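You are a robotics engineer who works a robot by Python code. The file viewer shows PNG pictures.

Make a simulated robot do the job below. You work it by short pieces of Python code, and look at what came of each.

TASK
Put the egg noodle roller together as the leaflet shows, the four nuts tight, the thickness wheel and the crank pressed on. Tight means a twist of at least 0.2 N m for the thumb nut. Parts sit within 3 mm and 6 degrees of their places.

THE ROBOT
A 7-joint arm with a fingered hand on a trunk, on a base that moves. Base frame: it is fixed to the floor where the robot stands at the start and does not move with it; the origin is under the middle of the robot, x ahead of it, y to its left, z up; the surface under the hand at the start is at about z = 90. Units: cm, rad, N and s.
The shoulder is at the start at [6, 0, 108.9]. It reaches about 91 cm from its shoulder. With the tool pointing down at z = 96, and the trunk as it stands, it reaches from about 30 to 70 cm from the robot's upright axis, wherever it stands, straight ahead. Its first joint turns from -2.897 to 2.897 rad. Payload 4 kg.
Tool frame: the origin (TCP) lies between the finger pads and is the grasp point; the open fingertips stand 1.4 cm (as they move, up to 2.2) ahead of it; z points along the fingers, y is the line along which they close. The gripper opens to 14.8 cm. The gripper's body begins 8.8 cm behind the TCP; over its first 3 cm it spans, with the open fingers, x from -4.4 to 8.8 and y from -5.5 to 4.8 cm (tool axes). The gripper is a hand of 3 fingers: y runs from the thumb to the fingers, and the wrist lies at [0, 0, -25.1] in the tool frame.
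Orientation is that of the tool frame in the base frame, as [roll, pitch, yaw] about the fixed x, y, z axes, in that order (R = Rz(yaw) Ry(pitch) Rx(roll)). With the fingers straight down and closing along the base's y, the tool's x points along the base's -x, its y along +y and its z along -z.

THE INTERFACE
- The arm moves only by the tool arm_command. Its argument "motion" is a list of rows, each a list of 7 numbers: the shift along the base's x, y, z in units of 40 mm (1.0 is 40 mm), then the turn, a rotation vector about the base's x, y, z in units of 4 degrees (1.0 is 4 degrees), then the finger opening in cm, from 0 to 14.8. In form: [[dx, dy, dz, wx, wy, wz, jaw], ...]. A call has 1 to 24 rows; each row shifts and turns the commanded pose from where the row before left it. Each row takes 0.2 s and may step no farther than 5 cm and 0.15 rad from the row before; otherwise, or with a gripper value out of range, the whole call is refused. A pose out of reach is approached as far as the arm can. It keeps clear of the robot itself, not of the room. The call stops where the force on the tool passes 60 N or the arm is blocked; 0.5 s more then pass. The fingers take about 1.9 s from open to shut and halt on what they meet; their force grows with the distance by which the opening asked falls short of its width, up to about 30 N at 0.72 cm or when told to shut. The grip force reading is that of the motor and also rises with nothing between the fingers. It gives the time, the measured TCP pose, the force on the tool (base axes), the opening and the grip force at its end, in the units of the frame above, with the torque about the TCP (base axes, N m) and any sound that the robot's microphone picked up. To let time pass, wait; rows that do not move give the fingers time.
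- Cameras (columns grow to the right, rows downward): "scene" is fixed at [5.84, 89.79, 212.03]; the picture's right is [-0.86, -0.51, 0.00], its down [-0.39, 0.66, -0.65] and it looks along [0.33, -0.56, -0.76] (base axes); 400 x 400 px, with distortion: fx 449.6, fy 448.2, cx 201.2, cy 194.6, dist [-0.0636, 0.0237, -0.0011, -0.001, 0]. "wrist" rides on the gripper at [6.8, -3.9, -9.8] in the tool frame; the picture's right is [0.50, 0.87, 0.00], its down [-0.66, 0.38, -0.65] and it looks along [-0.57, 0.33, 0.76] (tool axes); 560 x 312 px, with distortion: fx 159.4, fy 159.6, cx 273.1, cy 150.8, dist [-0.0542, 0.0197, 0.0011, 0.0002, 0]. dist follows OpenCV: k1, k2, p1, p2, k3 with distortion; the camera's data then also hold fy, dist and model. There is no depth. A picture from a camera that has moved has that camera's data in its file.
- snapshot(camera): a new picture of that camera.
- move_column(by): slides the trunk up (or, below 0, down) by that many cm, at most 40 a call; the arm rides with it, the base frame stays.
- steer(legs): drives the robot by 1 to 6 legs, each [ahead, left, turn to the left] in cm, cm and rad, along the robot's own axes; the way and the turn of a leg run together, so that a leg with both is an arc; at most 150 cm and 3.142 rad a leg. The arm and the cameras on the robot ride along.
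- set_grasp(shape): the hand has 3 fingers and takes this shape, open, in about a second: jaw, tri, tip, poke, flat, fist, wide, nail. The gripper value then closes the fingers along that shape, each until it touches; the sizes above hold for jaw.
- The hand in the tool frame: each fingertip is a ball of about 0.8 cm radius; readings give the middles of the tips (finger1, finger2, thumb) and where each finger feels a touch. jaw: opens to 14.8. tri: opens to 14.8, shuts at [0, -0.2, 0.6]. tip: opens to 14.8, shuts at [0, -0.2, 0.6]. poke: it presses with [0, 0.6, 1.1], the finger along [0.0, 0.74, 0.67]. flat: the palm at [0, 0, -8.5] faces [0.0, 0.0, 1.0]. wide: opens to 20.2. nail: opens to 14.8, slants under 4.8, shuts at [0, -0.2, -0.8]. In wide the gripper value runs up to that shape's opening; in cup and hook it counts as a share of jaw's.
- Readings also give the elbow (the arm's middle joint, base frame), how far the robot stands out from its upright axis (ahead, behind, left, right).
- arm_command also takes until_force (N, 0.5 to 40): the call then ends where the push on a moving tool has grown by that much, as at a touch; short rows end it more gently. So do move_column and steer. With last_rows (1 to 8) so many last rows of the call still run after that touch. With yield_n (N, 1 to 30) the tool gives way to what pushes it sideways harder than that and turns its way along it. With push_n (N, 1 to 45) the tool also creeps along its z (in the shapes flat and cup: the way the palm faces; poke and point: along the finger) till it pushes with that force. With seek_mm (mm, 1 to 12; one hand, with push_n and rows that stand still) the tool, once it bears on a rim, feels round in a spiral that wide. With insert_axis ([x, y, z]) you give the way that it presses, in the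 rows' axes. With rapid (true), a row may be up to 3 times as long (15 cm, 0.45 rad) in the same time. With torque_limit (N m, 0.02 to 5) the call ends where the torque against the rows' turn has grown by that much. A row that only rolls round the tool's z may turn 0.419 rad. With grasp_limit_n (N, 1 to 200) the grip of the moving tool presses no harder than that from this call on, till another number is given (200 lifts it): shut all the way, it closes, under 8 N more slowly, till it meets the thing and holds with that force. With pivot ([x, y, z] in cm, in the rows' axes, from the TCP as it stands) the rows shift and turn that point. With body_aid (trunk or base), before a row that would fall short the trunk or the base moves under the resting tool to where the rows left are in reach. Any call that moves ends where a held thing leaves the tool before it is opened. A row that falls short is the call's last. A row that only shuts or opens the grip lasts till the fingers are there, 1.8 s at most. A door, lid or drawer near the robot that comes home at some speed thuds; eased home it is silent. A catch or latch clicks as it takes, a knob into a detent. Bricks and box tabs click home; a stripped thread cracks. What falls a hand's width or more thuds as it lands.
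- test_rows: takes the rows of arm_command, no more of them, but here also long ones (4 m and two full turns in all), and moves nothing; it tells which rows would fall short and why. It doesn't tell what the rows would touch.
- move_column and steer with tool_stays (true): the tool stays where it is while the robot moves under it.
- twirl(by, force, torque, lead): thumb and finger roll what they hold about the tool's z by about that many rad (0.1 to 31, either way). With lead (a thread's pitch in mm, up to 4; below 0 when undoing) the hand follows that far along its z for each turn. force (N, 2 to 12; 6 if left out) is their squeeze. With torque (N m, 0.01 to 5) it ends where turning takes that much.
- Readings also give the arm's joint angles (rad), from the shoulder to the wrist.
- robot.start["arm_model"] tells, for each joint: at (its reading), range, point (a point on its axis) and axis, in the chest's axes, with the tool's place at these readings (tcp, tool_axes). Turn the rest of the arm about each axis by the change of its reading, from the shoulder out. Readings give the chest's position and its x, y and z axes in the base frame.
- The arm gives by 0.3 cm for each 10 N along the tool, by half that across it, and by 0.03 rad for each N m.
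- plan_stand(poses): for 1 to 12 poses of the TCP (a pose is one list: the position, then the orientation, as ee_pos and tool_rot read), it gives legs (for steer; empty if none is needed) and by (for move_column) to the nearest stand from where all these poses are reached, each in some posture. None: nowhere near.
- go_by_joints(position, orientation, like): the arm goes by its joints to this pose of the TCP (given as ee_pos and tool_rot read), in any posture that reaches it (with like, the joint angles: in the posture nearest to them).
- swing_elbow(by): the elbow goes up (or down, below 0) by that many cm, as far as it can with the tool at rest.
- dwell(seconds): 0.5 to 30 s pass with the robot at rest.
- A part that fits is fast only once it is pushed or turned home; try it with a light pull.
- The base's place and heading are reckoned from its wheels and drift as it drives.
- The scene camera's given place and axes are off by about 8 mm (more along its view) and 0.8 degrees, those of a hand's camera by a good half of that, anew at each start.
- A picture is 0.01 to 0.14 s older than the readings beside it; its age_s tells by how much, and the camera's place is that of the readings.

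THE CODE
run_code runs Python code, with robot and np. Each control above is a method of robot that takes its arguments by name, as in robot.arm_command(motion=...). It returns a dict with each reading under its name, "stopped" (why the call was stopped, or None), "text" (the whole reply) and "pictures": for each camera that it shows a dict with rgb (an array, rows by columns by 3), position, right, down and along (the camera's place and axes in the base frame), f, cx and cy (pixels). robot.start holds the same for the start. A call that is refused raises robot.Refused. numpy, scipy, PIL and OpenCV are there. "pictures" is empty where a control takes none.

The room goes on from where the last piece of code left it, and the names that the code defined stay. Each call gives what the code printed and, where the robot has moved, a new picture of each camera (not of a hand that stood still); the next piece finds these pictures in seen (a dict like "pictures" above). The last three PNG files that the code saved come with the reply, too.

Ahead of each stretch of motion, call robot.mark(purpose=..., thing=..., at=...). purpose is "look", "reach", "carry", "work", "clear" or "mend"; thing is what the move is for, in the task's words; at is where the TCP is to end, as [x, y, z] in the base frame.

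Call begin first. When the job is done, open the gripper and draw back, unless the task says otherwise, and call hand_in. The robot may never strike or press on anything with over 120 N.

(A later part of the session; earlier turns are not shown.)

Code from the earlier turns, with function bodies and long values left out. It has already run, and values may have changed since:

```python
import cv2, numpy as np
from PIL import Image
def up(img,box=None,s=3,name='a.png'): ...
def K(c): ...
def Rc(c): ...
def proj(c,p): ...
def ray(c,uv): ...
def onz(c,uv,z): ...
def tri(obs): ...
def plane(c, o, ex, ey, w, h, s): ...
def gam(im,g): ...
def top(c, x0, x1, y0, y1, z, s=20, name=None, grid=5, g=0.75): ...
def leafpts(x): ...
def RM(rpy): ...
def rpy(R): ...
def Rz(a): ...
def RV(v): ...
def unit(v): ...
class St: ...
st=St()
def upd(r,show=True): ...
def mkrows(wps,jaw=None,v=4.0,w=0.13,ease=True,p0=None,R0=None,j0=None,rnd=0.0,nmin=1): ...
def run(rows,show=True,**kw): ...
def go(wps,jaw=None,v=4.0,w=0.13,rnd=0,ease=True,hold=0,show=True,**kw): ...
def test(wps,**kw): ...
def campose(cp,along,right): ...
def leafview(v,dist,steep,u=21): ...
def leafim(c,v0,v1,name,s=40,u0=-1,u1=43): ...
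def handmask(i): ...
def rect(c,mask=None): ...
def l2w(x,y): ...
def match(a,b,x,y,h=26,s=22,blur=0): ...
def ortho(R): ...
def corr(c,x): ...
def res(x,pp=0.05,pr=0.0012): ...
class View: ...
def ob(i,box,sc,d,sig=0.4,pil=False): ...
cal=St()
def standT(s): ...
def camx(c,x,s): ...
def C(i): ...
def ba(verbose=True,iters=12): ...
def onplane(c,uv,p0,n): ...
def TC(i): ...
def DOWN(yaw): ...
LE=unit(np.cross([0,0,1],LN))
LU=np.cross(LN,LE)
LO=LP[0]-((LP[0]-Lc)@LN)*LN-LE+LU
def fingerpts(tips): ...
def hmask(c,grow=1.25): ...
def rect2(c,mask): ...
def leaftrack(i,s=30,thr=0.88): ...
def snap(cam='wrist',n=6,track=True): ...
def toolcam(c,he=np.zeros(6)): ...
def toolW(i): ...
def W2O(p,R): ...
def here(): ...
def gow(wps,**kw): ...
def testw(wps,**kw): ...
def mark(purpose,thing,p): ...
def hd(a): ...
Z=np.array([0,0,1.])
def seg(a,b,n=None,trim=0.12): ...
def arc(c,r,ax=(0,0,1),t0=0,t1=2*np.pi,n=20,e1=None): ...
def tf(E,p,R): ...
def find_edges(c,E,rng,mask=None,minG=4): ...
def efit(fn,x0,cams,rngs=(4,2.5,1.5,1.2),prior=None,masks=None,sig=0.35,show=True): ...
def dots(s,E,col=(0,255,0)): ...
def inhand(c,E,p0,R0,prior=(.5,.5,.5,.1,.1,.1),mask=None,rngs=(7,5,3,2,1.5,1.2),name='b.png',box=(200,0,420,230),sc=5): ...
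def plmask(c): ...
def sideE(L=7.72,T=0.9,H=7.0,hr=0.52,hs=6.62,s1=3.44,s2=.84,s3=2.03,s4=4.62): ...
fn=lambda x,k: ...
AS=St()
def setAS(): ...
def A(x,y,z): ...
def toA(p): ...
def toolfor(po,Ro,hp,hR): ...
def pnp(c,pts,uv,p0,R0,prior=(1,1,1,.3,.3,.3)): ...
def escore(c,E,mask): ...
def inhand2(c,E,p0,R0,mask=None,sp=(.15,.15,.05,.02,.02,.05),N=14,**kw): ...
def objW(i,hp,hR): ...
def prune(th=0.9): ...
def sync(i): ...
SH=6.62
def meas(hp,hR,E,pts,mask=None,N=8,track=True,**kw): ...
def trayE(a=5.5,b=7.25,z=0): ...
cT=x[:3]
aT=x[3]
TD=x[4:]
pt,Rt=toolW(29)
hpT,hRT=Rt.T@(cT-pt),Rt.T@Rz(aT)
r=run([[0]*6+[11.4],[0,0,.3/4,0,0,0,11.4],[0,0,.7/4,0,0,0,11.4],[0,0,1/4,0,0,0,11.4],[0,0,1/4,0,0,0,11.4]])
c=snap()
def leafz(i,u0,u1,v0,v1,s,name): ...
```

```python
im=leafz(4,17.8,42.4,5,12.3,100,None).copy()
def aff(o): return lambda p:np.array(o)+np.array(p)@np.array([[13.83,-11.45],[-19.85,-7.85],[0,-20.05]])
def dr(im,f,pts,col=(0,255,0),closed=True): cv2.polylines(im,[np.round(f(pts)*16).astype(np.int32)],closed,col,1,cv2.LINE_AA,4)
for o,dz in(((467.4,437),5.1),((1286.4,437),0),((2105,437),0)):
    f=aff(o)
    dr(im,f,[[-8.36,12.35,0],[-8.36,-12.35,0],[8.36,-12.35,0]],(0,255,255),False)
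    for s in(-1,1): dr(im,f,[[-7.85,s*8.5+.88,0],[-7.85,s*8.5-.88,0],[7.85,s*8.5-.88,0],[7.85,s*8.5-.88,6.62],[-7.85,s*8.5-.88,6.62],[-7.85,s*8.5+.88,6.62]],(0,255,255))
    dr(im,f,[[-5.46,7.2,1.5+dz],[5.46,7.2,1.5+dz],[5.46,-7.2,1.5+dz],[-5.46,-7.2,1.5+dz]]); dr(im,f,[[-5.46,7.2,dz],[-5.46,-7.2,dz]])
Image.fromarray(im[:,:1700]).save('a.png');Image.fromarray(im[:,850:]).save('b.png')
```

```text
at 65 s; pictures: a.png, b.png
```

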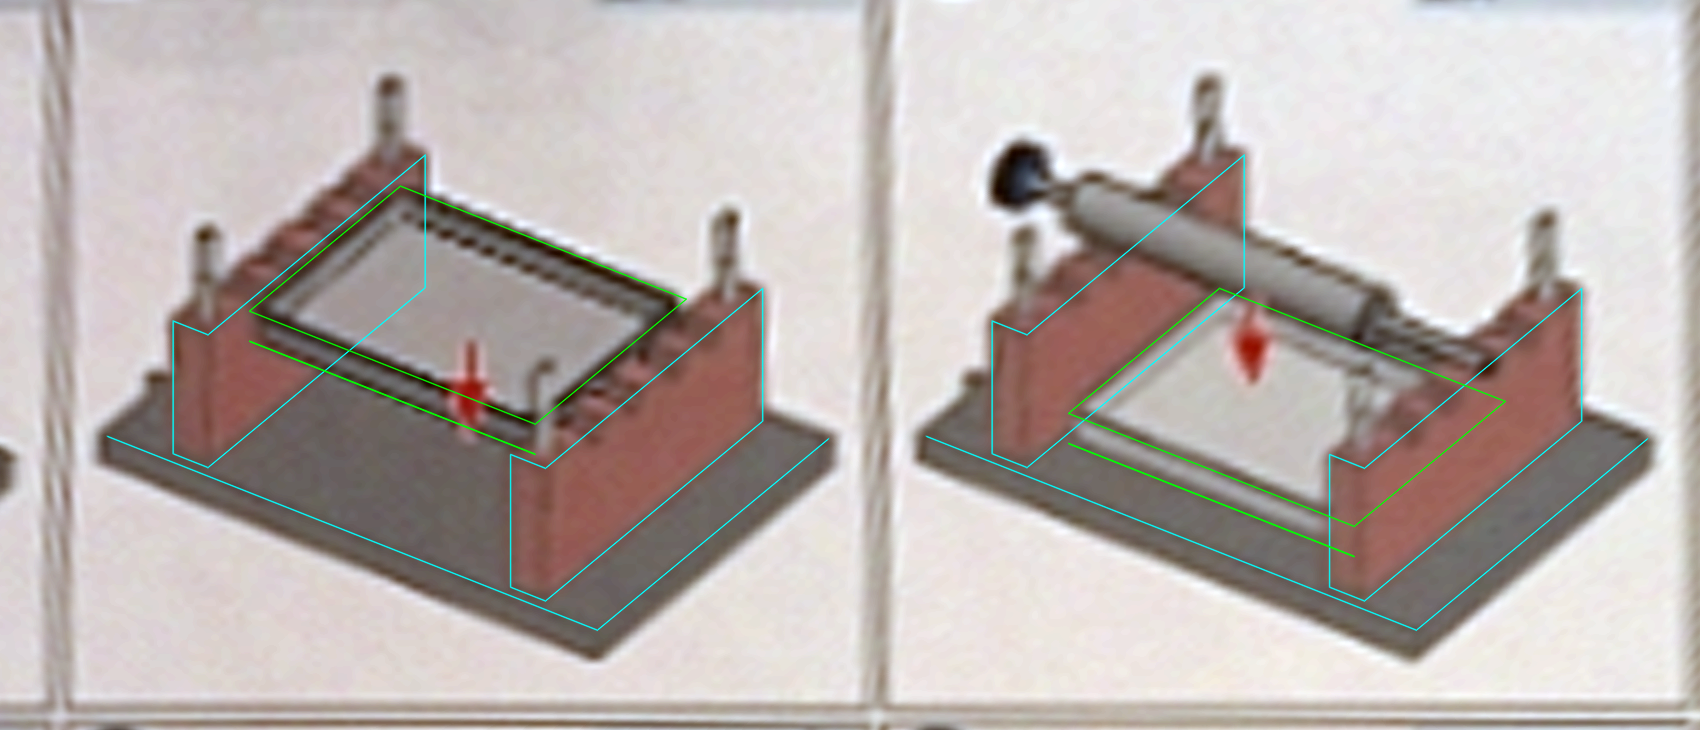

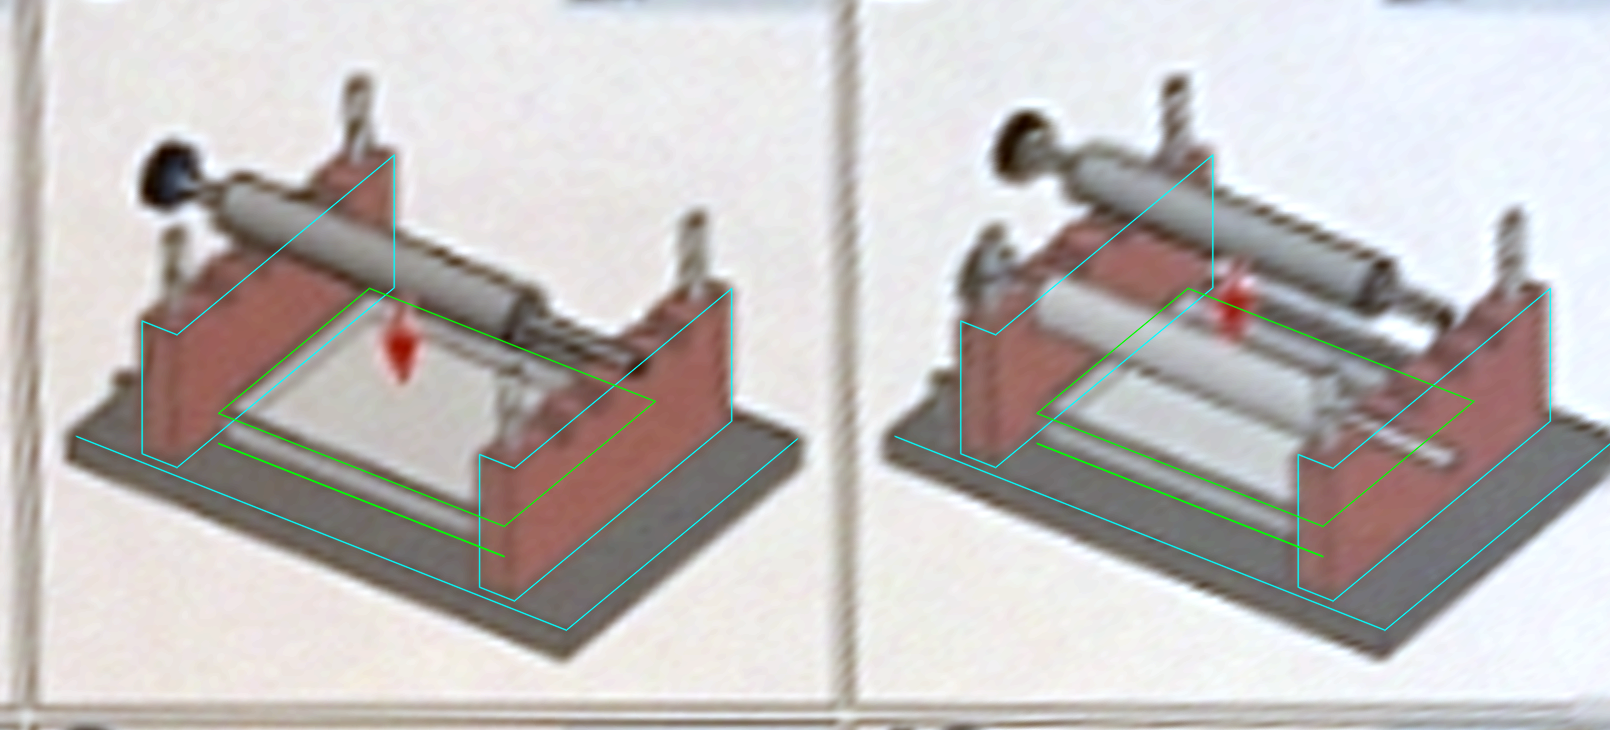

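```python
TE=trayE(*TD)
hp,hR=inhand(c,TE,hpT+[0,.12,0],hRT,prior=(.3,.3,.1,.01,.01,.03),mask=hmask(c,1.1),rngs=(3,2,1.5,1.2),box=(120,0,460,220)); print(hp,rpy(hR))
pv,Rv=toolfor(A(.05,0,1.5+8.0),AS.R,hp,hR)
p,R=here()
gow([(np.r_[p[:2]+[-1,-1],105.5],None),(np.r_[pv[:2]+[3,8],106.5],Rv),(np.r_[pv[:2],106.0],Rv),(pv,Rv)],rnd=2.5,v=3.0,w=.1)
c=snap(); leaftrack(c['id']); ba(False,iters=6); prune(); setAS(); print(st.r['fingertips'])
hp,hR=inhand(c,TE,hp,hR,prior=(.3,.3,.1,.01,.01,.03),mask=hmask(c,1.1),rngs=(3,2,1.5,1.2),name=None); print(hp,rpy(hR))
po,Ro=objW(c['id'],hp,hR); print(toA(po),rpy(AS.R.T@Ro))
def drawAS(v):
    for s in(-1,1):
        v.line([A(-7.85,s*8.5-.87,SH),A(7.85,s*8.5-.87,SH),A(7.85,s*8.5+.87,SH),A(-7.85,s*8.5+.87,SH)],(0,255,255),True)
        for t in(-1,1): v.circ(A(t*AS.hx,s*AS.hy,10.6),.33,col=(0,255,255))
    v.line([A(-8.36,-12.35,0),A(8.36,-12.35,0),A(8.36,12.35,0),A(-8.36,12.35,0)],(0,255,255),True); return v
drawAS(View(C(c),(100,0,480,260),4.3,0.7)).dots(tf(TE,po,Ro)).save('b.png')
```

```text
fit [-0.4671  0.0337 -0.0644  0.0136  0.0167  0.0093] sd [0.006 0.012 0.016 0.005 0.002 0.002] n 69 med px 0.17
[-0.17076871 -1.36834311  0.44881839] [-3.12695241 -0.01137341  1.58216999]
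t 69.6 pos [52.12, 5.2, 101.41] rot [3.13, 0.019, 1.087] F [-0.2, -0.1, -0.8] T [-0.02, 0.01, 0.01] w 10.98 g 0.0 stop None
   | touch: [[6.0, 4.1, 0.61], [-5.87, 4.04, 0.58], [-0.02, -6.27, 0.34]]
   | joints allow a turn about the tool's z of: [4.014, -2.793]
pic 31 wrist
leaf 31 23 [0.24 0.1 ]
he [-0.5837  0.0889 -0.1198 -0.0053 -0.0064 -0.0068] sd [0.0255 0.0393 0.0393 0.0007 0.0007 0.0007]
sc [0.4862 0.5181 0.2163 0.0002 0.0124 0.0009] chi 224.7 1308 prior 75.5 tips [ 2.3  1.  -1.6  0.3 -0.8 -1.2 -0.2 -0.3 -0.7  1.4 -0.1 -1.6]
{1: array([-0.305 , -0.0581,  0.0014])}
pruned 0
AS [50.513  5.633 91.629] -0.4934 hx 6.616 hy 8.518 top 102.12
[[5.75, 3.26, 0.59], [-5.65, 3.19, 0.55], [-0.01, -5.63, 0.47]]
fit [-0.0782  0.2989  0.0529 -0.01    0.0068 -0.0248] sd [0.006 0.015 0.017 0.005 0.002 0.002] n 67 med px 0.25
[-0.24898244 -1.06945746  0.50175243] [-3.1201392  -0.00132277  1.55734089]
[ 0.41742233 -0.07905028  9.32451373] [ 0.0029393  -0.01104483  0.0254236 ]
at 70 s; pictures: scene, wrist, b.png
```

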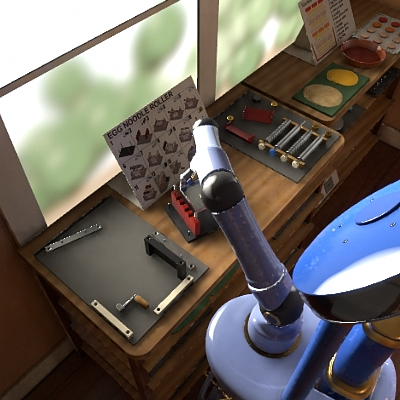

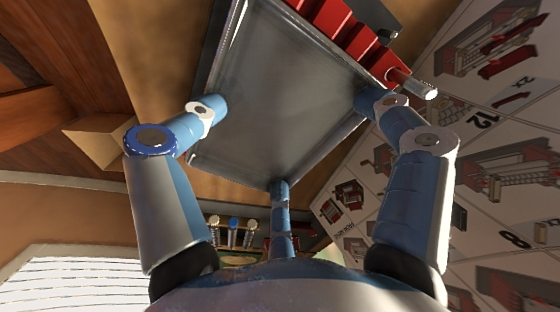

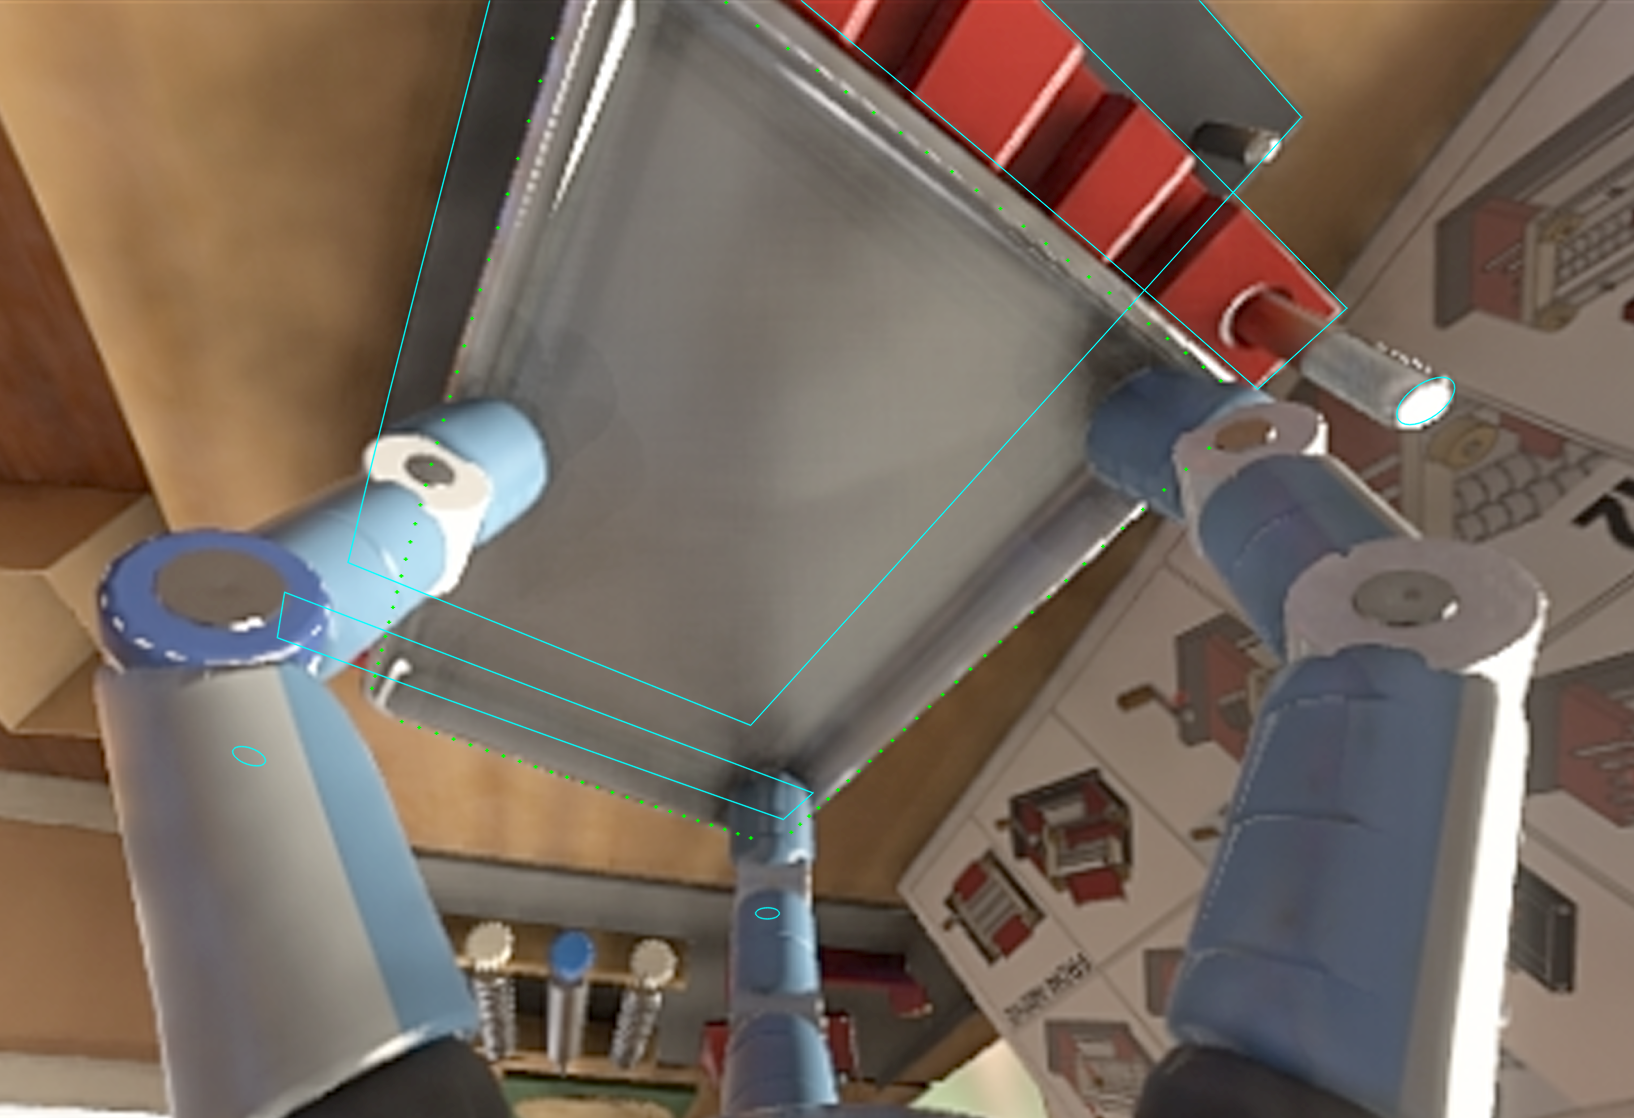

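```python
ob(31,(100,0),4.3,dict(BL_t=(1424,402)),0.4); ba(['BL_t'],iters=6); setAS()
def topAS(c,x0,x1,y0,y1,z,s=50,name=None,g=.75,step=1):
    im=np.ascontiguousarray(gam(plane(c,A(x1,y1,z),-AS.R[:,1],-AS.R[:,0],y1-y0,x1-x0,s),g))
    for x in np.arange(np.ceil(x0/step)*step,x1,step):
        r=int(round((x1-x)*s)); cv2.putText(im,'%g'%x,(2,r+4),0,0.45,(255,255,0),1)
        for y in np.arange(np.ceil(y0/step)*step,y1,step): cv2.drawMarker(im,(int(round((y1-y)*s)),r),(0,255,255),cv2.MARKER_CROSS,5,1)
    for y in np.arange(np.ceil(y0/step)*step,y1,step): cv2.putText(im,'%g'%y,(int(round((y1-y)*s))-8,12),0,0.45,(255,255,0),1)
    if name: Image.fromarray(im).save(name)
    return im
topAS(C(31),-8,8,-10,10,toA(objW(31,hpT,hRT)[0])[2],70,'a.png'); print(toA(objW(31,hpT,hRT)[0]))
```

```text
he [-0.5922  0.0951 -0.1233 -0.0051 -0.0062 -0.0066] sd [0.0252 0.0387 0.0393 0.0007 0.0007 0.0007]
sc [ 0.4584  0.3998  0.2004 -0.0006  0.0127  0.0005] chi 229.4 1310 prior 74.1 tips [ 2.4  1.  -1.6  0.3 -0.7 -1.2 -0.2 -0.3 -0.7  1.4 -0.1 -1.7]
{1: array([-0.3112, -0.0568,  0.0015])}
BL_t [ 60.38   9.98 102.17] [0.05 0.04 0.06] 2:0.4,0.5 1:0.5,-0.2 0:0.4,0.1 15:0.3,0.1 31:-0.4,-0.2
AS [50.512  5.619 91.641] -0.4935 hx 6.624 hy 8.517 top 102.17
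[-0.05747117  0.46437381  9.26892359]
at 70 s; pictures: a.png
```

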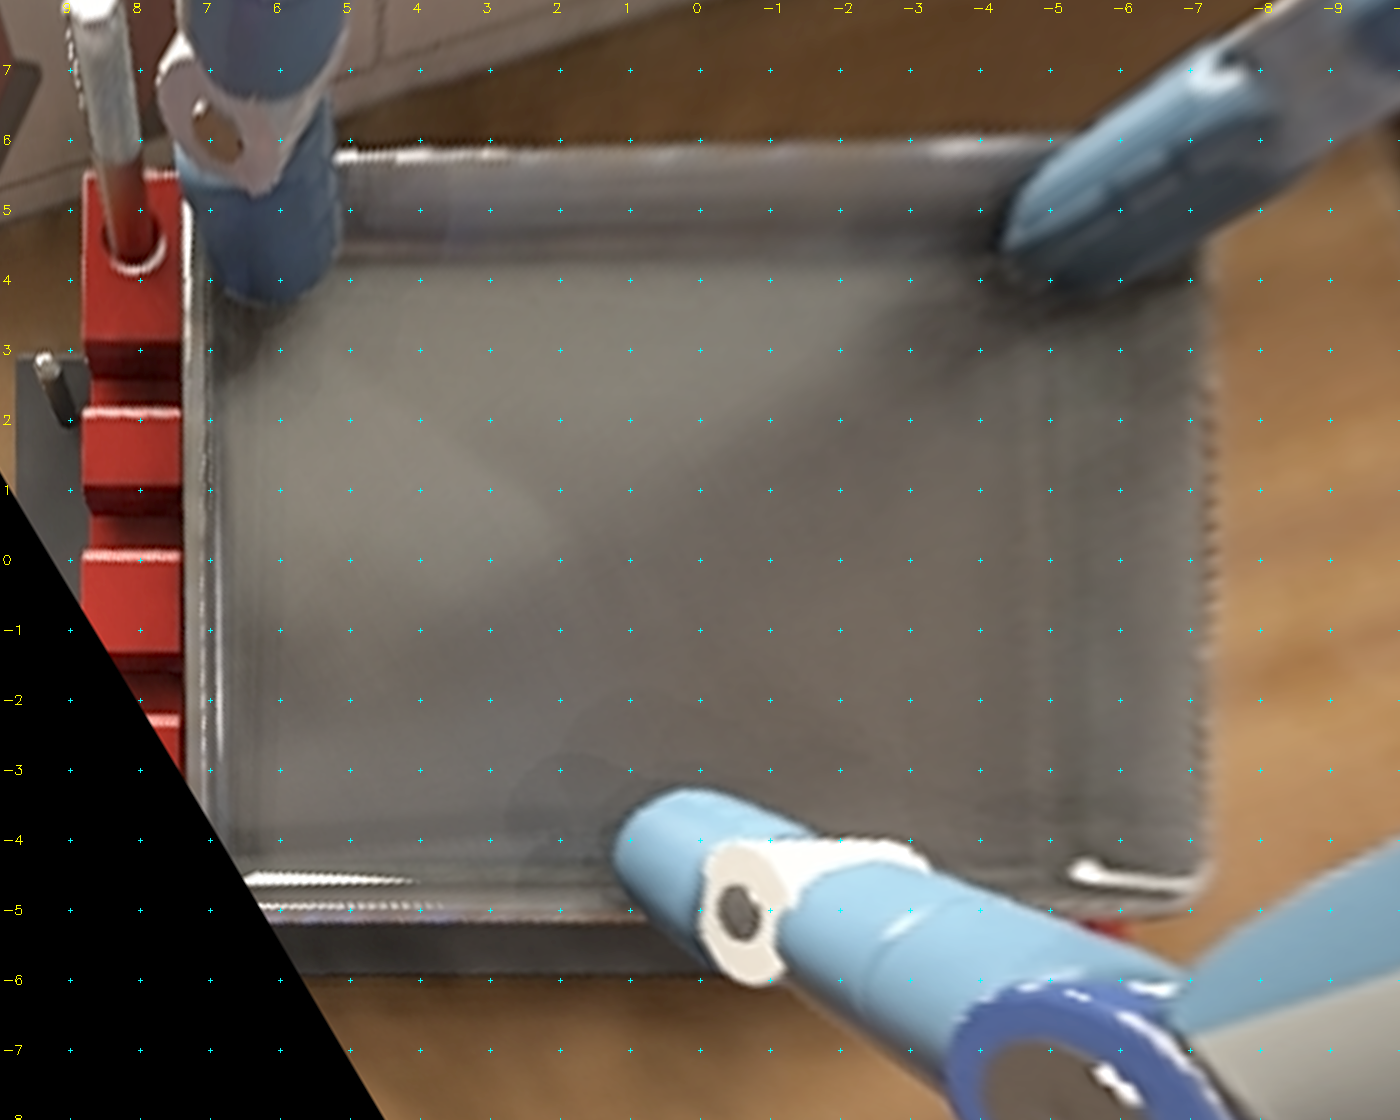

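```python
sync(31); pt,Rt=toolW(31)
po=A(.36,.15,9.45); Ro=AS.R@Rz(0.012); hp,hR=Rt.T@(po-pt),Rt.T@Ro
pv,Rv=toolfor(A(.05,0,8.9),AS.R,hp,hR)
rows=mkrows([W2O(pv,Rv)],v=2)+[[0,0,-.5/4,0,0,0,11.4]]*13+[[0,0,-.25/4,0,0,0,11.4]]*7
r=run(rows,until_force=4)
c=snap(); leaftrack(c['id']); ba(False,iters=6); prune(); setAS(); print(st.r['fingertips'])
po,Ro=objW(c['id'],hp,hR); print(toA(po))
topAS(C(c),-9,9,-10,10,1.55,60,'a.png')
```

```text
t 73.9 pos [51.67, 5.27, 93.93] rot [3.131, 0.015, 1.072] F [0.8, 0.3, 0.0] T [0.1, 0.01, -0.04] w 11.02 g 0.0 stop stopped in row 19: the force on the tool changed by as much as was asked; the commanded pose now lies on the row's line, as far along as the tool got
   | touch: [[5.95, 4.04, 0.65], [-5.91, 3.93, 0.65], [-0.04, -6.39, 0.44]]
   | joints allow a turn about the tool's z of: [4.014, -3.665]
   | stopped in row 19: the force on the tool changed by as much as was asked; the commanded pose now lies on the row's line, as far along as the tool got
pic 32 wrist
leaf 32 3 [ 0.27 -0.06]
he [-0.5948  0.1006 -0.1157 -0.0052 -0.0063 -0.0067] sd [0.025  0.0381 0.0385 0.0007 0.0007 0.0007]
sc [ 0.4481  0.4125  0.2215 -0.0004  0.0127  0.0005] chi 228.8 1316 prior 75.7 tips [ 2.4  1.  -1.5  0.2 -0.7 -1.3 -0.2 -0.4 -0.6  1.3 -0.  -1.7]
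{1: array([-0.3127, -0.0582,  0.0014])}
pruned 0
AS [50.522  5.613 91.642] -0.4936 hx 6.624 hy 8.516 top 102.17
[[5.75, 3.26, 0.59], [-5.6, 3.16, 0.65], [-0.01, -5.63, 0.47]]
[-0.08731723 -0.01021172  1.90135031]
at 74 s; pictures: scene, wrist, a.png
```

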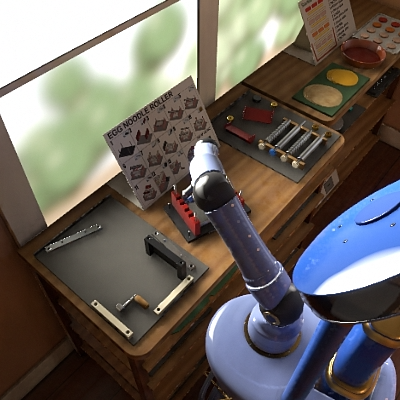

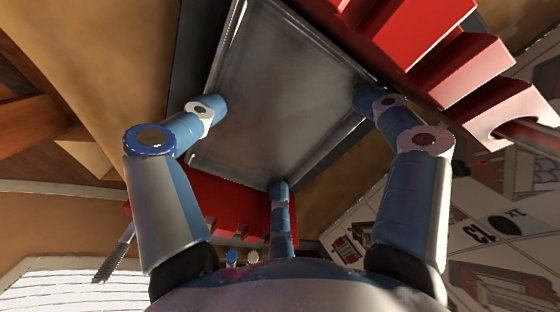

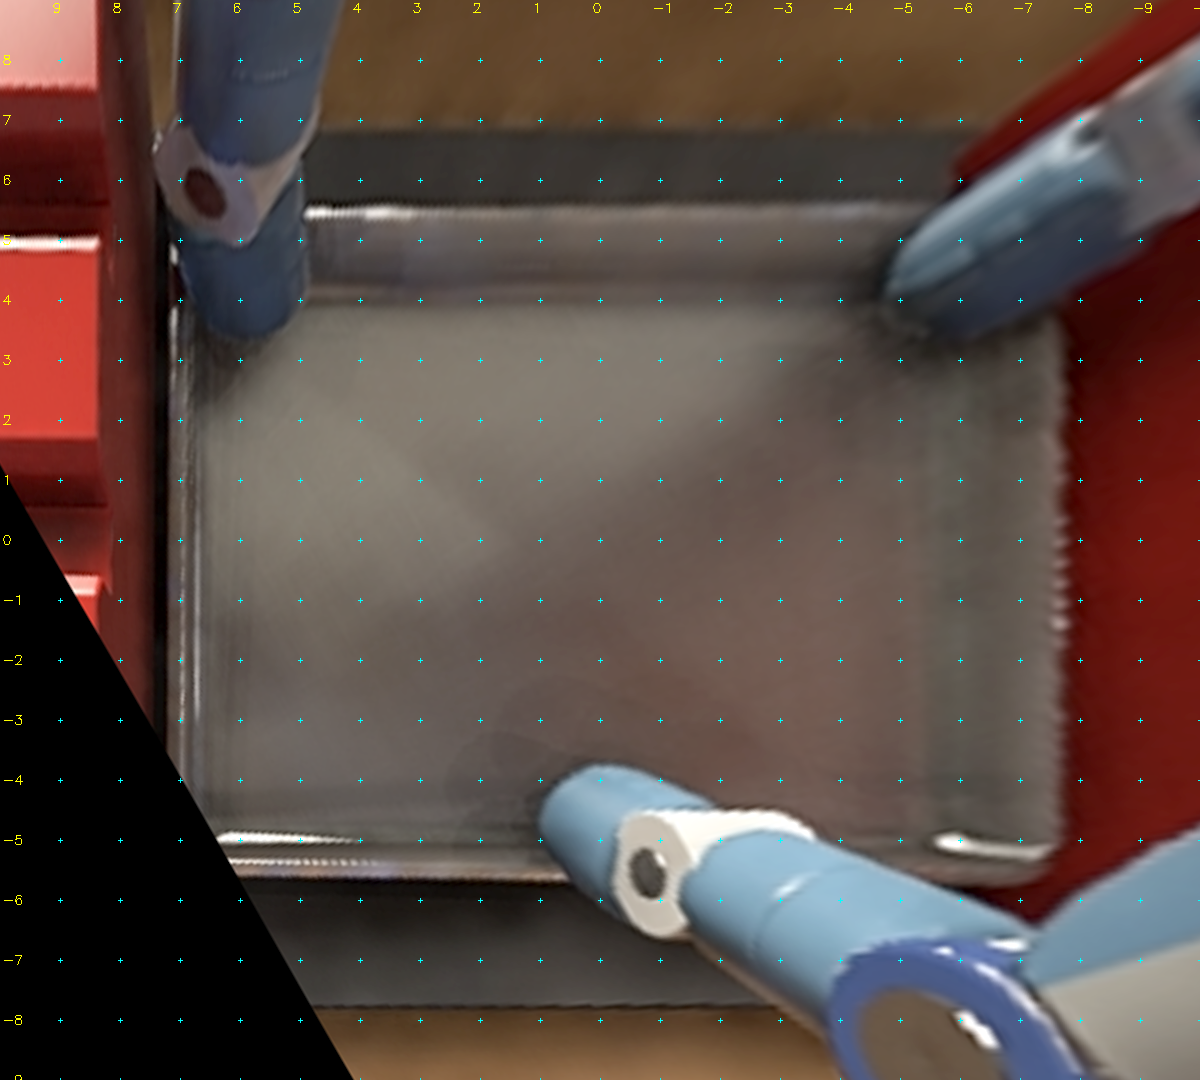

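```python
r=run([[0,0,-.08/4,0,0,0,11.4]]*2,until_force=3)
p,R=here(); mark('clear','tray',p+12*Z)
run([[0]*6+[9.6]])
gow([(p+2*Z,None,8.0),(p+6*Z,None,6.5)],v=2.5)
c=snap(); leaftrack(c['id']); ba(False,iters=6); prune(); setAS()
topAS(C(c),-9,9,-10,10,1.55,60,'a.png')
```

```text
t 74.6 pos [51.7, 5.2, 93.72] rot [3.132, 0.014, 1.072] F [0.6, -0.3, 1.1] T [0.21, 0.07, -0.02] w 10.97 g 0.1 stop None
   | touch: [[6.01, 4.09, 0.63], [-5.86, 4.07, 0.66], [0.02, -6.32, 0.42]]
   | joints allow a turn about the tool's z of: [4.014, -3.665]
t 75.3 pos [51.72, 5.21, 93.67] rot [3.131, 0.017, 1.074] F [-0.1, -0.1, 0.0] T [0.0, 0.04, -0.01] w 10.31 g 2.2 stop None
   | mean force: [-0.07, -0.34, 0.66]
   | touch: [-, -, [-0.05, -6.44, 0.37]]
   | joints allow a turn about the tool's z of: [4.014, -3.665]
t 76.9 pos [51.68, 5.13, 99.84] rot [3.129, 0.02, 1.073] F [0.3, 0.4, -0.8] T [0.01, -0.01, 0.0] w 6.4 g 0.1 stop None
   | joints allow a turn about the tool's z of: [4.014, -2.793]
pic 33 wrist
leaf 33 18 [0.35 0.31]
he [-0.5772  0.095  -0.1374 -0.0051 -0.0059 -0.0061] sd [0.0223 0.0372 0.0378 0.0006 0.0007 0.0007]
sc [ 0.4794  0.3542  0.1747 -0.001   0.0125  0.0005] chi 237.4 1352 prior 91.1 tips [ 2.3  1.1 -1.9  0.3 -1.  -1.3 -0.4 -0.3 -0.9  1.4 -0.4 -1.7]
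{1: array([-0.309 , -0.0523,  0.0016])}
pruned 0
AS [50.498  5.645 91.651] -0.4936 hx 6.623 hy 8.516 top 102.17
at 77 s; pictures: scene, wrist, a.png
```

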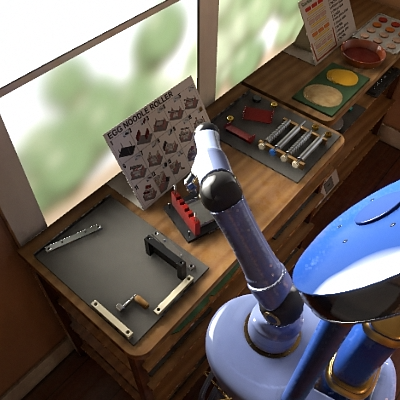

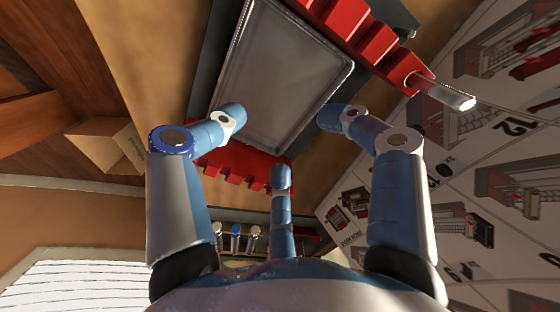

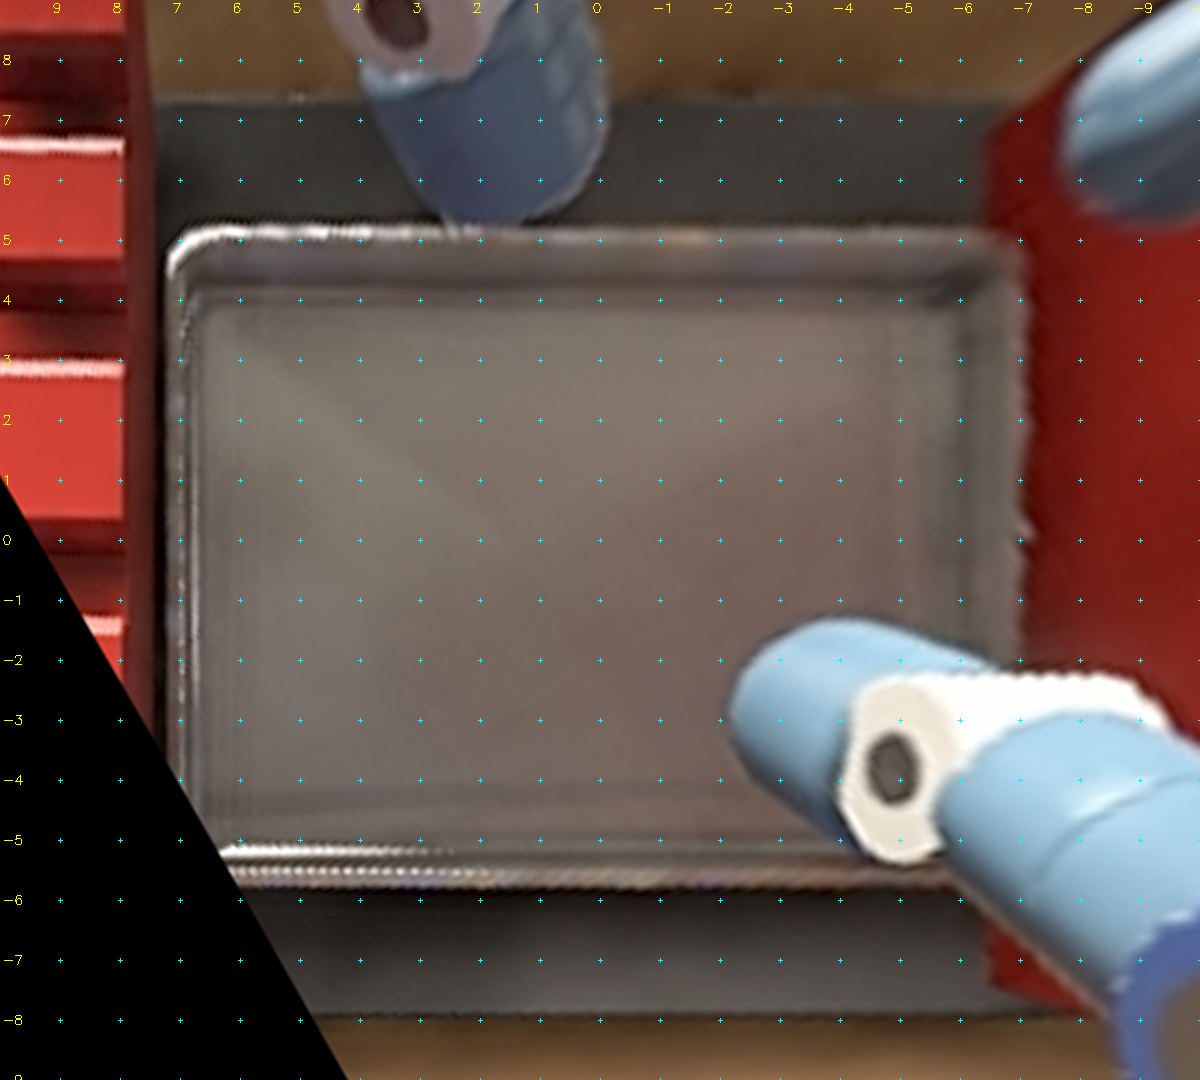

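```python
sync(33); print(st.r['fingertips'])
tips=np.array(st.r['fingertips']); fy=(tips[0,1]+tips[1,1])/2
Rn=DOWN(AS.a+np.pi/2); xe=5.46-0.27+0.03-0.8-2.01
mark('mend','tray',A(xe,0,2.3))
gow([(A(1.7,0,3.5),Rn),(A(1.8,0,2.3),Rn)],v=2.5)
print(toA(here()[0]))
gow([(A(xe,0,2.3),Rn)],v=.25,ease=False)
c=snap(); leaftrack(c['id']); ba(False,iters=6); prune(); setAS(); print(toA(toolW(c['id'])[0]))
topAS(C(c),-9,9,-10,10,1.55,60,'a.png')
```

```text
[[3.41, 2.02, 0.64], [-3.46, 1.99, 0.56], [0.05, -3.96, 0.57]]
t 78.2 pos [52.32, 5.03, 93.96] rot [-3.14, 0.002, 1.071] F [0.0, -0.5, 0.3] T [0.02, 0.0, 0.01] w 6.43 g 0.0 stop None
   | joints allow a turn about the tool's z of: [4.014, -3.665]
[1.63967472 0.12837241 2.30865787]
t 79.5 pos [52.97, 4.45, 94.0] rot [-3.142, -0.004, 1.078] F [-0.4, -0.7, 0.0] T [-0.01, 0.0, 0.0] w 6.43 g 0.0 stop None
   | joints allow a turn about the tool's z of: [4.014, -3.491]
pic 34 wrist
leaf 34 3 [0.56 0.04]
he [-0.5741  0.0871 -0.1424 -0.005  -0.006  -0.0062] sd [0.0222 0.0369 0.0376 0.0006 0.0007 0.0007]
sc [ 0.4846  0.3493  0.1638 -0.001   0.0125  0.0004] chi 239.4 1358 prior 93.9 tips [ 2.3  1.2 -2.   0.3 -1.  -1.2 -0.4 -0.2 -0.9  1.5 -0.4 -1.6]
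{1: array([-0.3048, -0.0535,  0.0017])}
pruned 0
AS [50.49   5.644 91.648] -0.4935 hx 6.623 hy 8.516 top 102.17
[ 2.53630818 -0.00345296  2.24353954]
at 79 s; pictures: scene, wrist, a.png
```

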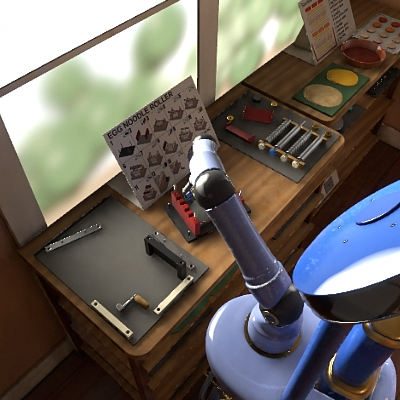

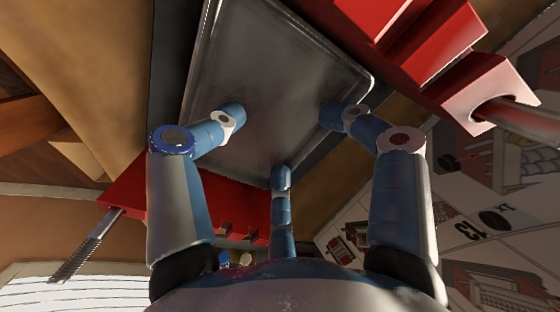

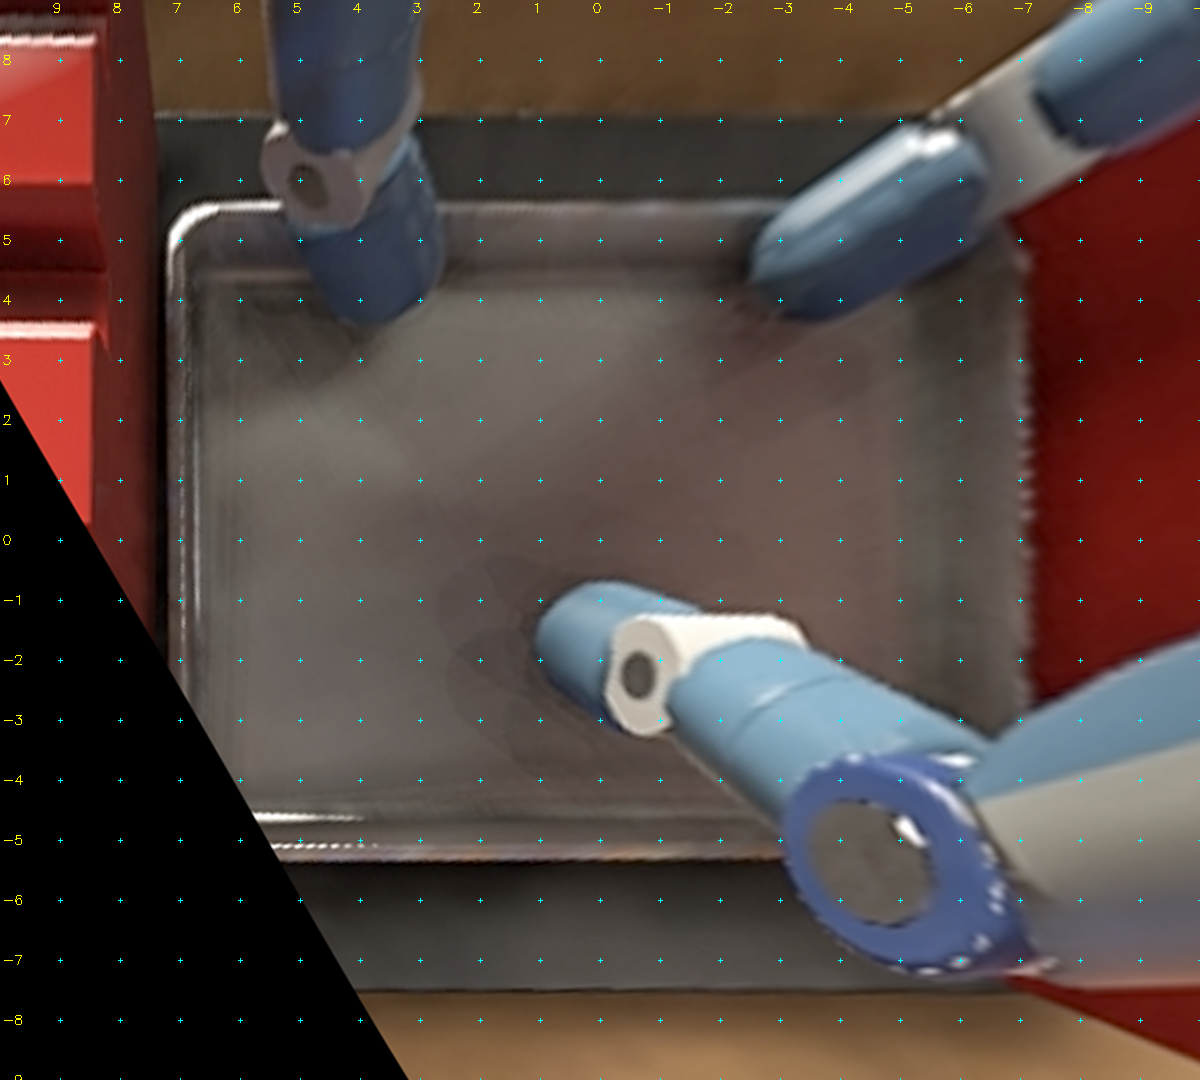

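```python
sync(34); p,R=here()
mark('clear','tray',A(1.5,0,14))
gow([(A(1.9,0,3.2),None),(A(1.0,0,13.5),None,5.0),((46.5,-3.5,107),DOWN(1.39),5.0)],rnd=2,v=4)
c=snap(); leaftrack(c['id']); ba(False,iters=6); prune(); setAS()
topAS(C(c),-9,9,-13,10,1.55,50,'a.png')
robot.mark(purpose='reach',thing='drive roller (blue gear)',at=[40.7,-39,107])
r=upd(robot.steer(legs=[[-6.4,-34.7,0]])); print(r['robot x, y, heading'])
cal.cur=2; cal.stand[2]=np.zeros(3)
c=snap(); s=snap('scene'); leaftrack(c['id'],s=40)
View(C(c),None,3,0.7).save('b.png')
```

```text
t 81.4 pos [46.78, -3.52, 107.24] rot [-3.135, 0.001, 1.386] F [0.3, 0.1, -0.5] T [0.03, 0.01, -0.02] w 5.0 g 0.1 stop None
   | joints allow a turn about the tool's z of: [4.363, -2.269]
pic 35 wrist
leaf 35 24 [-0.04  0.03]
he [-0.5564  0.1018 -0.1322 -0.0045 -0.0064 -0.0064] sd [0.0205 0.0362 0.0372 0.0006 0.0006 0.0006]
sc [ 0.4207  0.3338  0.1989 -0.0011  0.0129  0.0001] chi 254.4 1406 prior 100.8 tips [ 2.1  1.1 -2.   0.3 -1.2 -1.2 -0.5 -0.3 -1.   1.4 -0.6 -1.7]
{1: array([-0.3003, -0.0625,  0.0017])}
pruned 0
AS [50.5    5.645 91.656] -0.4938 hx 6.62 hy 8.512 top 102.18
t 84.2 pos [40.72, -37.76, 107.21] rot [-3.133, 0.0, 1.383] F [-0.3, -0.2, -0.1] T [-0.02, -0.01, 0.02] w 5.0 g 0.0 stop None
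[1.55, 0.52, 0.009]
pic 36 wrist
pic 37 scene
leaf 36 0 None
at 84 s; pictures: scene, wrist, a.png, b.png
```

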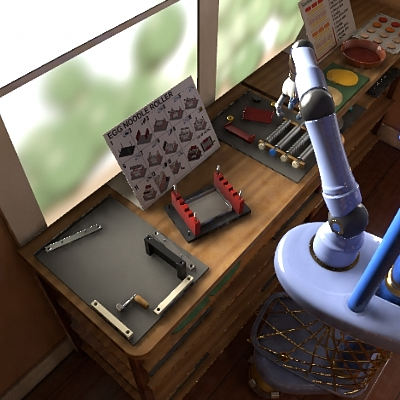

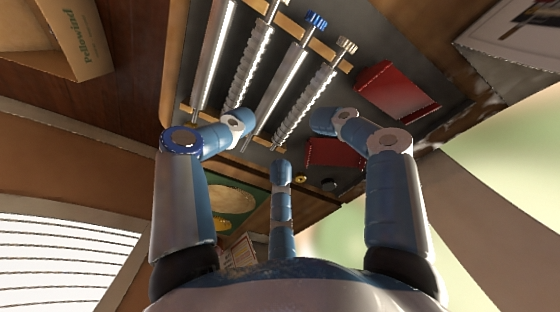

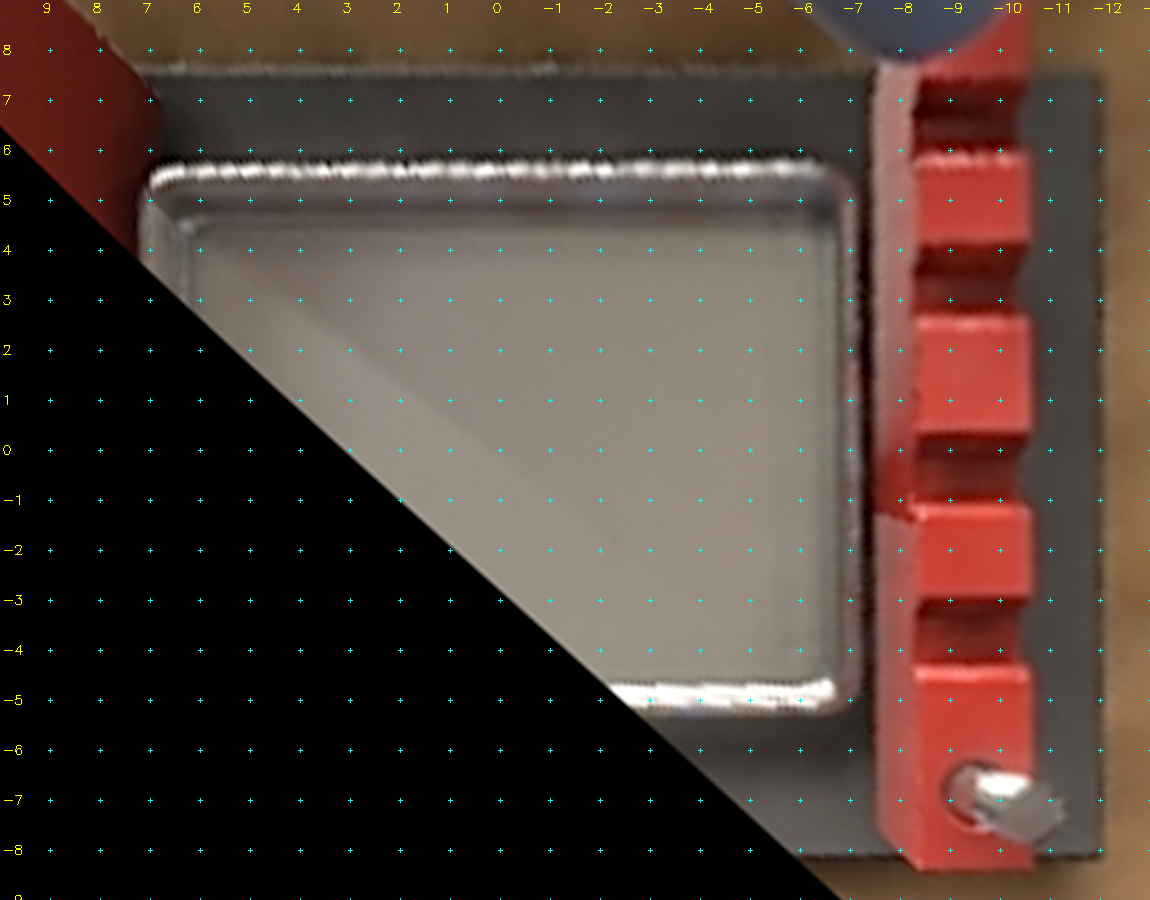

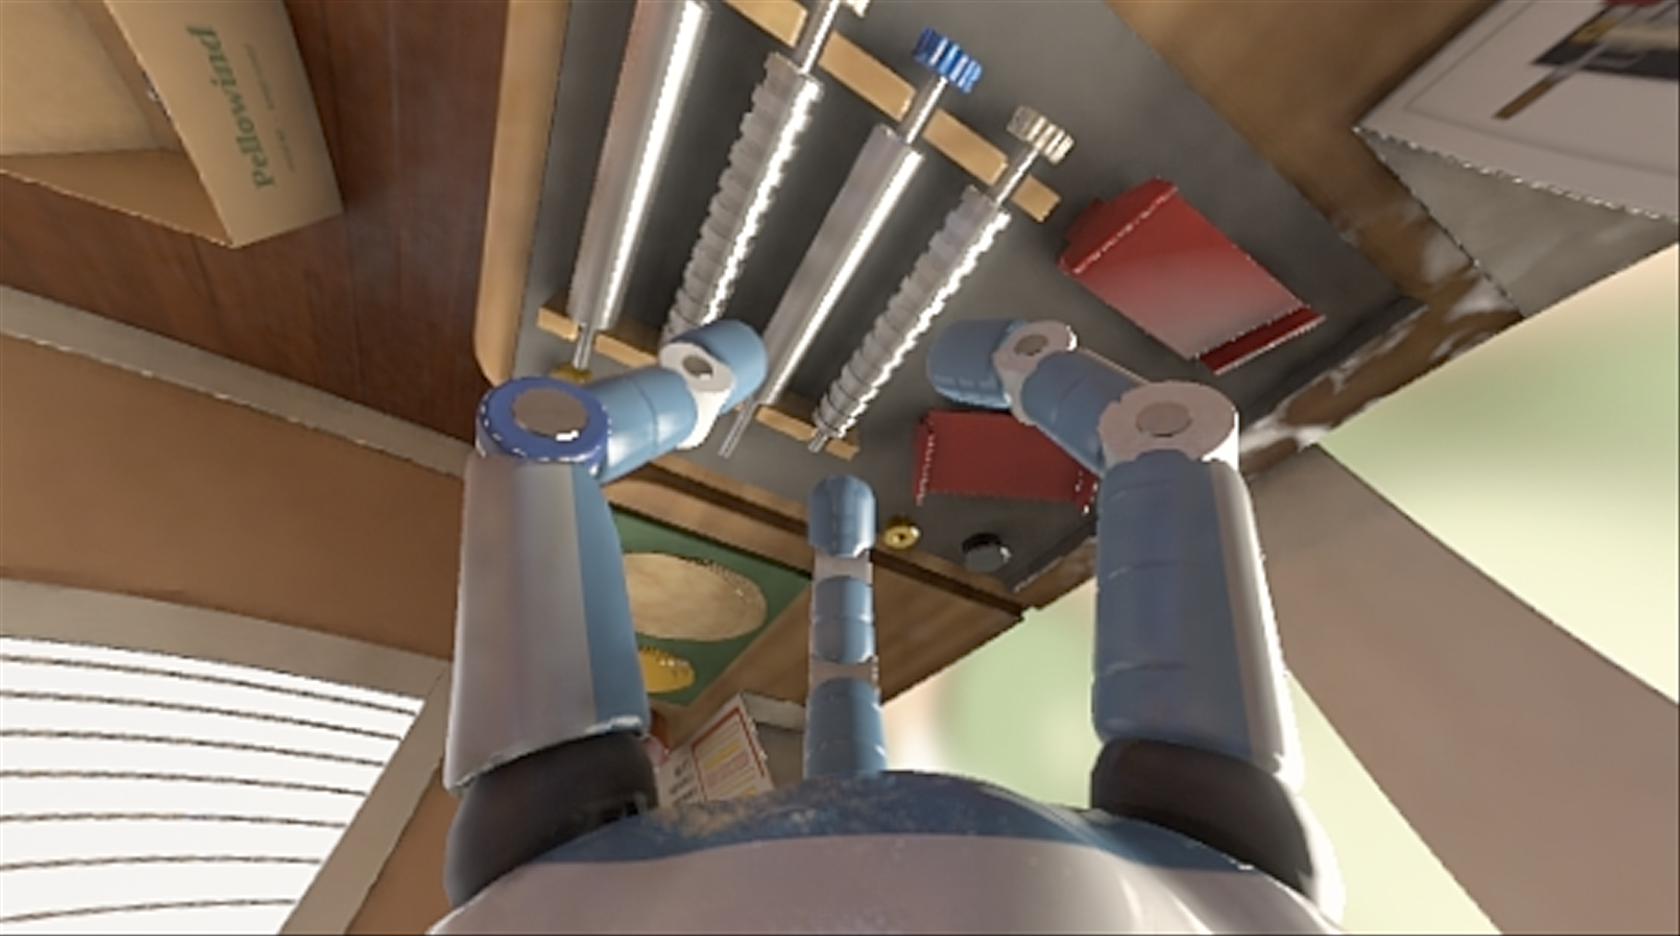

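```python
View(C(36),(160,0,380,200),7,0.75).ticks().save('a.png')
View(C(1),(90,0,280,150),8,0.7).ticks().save('b.png')
print('box',onz(C(36),[(343/3,210/3),(290/3,10/3)],0))
```

```text
box [[-60.33350718 -94.34526905   0.        ]
 [-58.12100272 -58.48304929   0.        ]]
at 84 s; pictures: a.png, b.png
```

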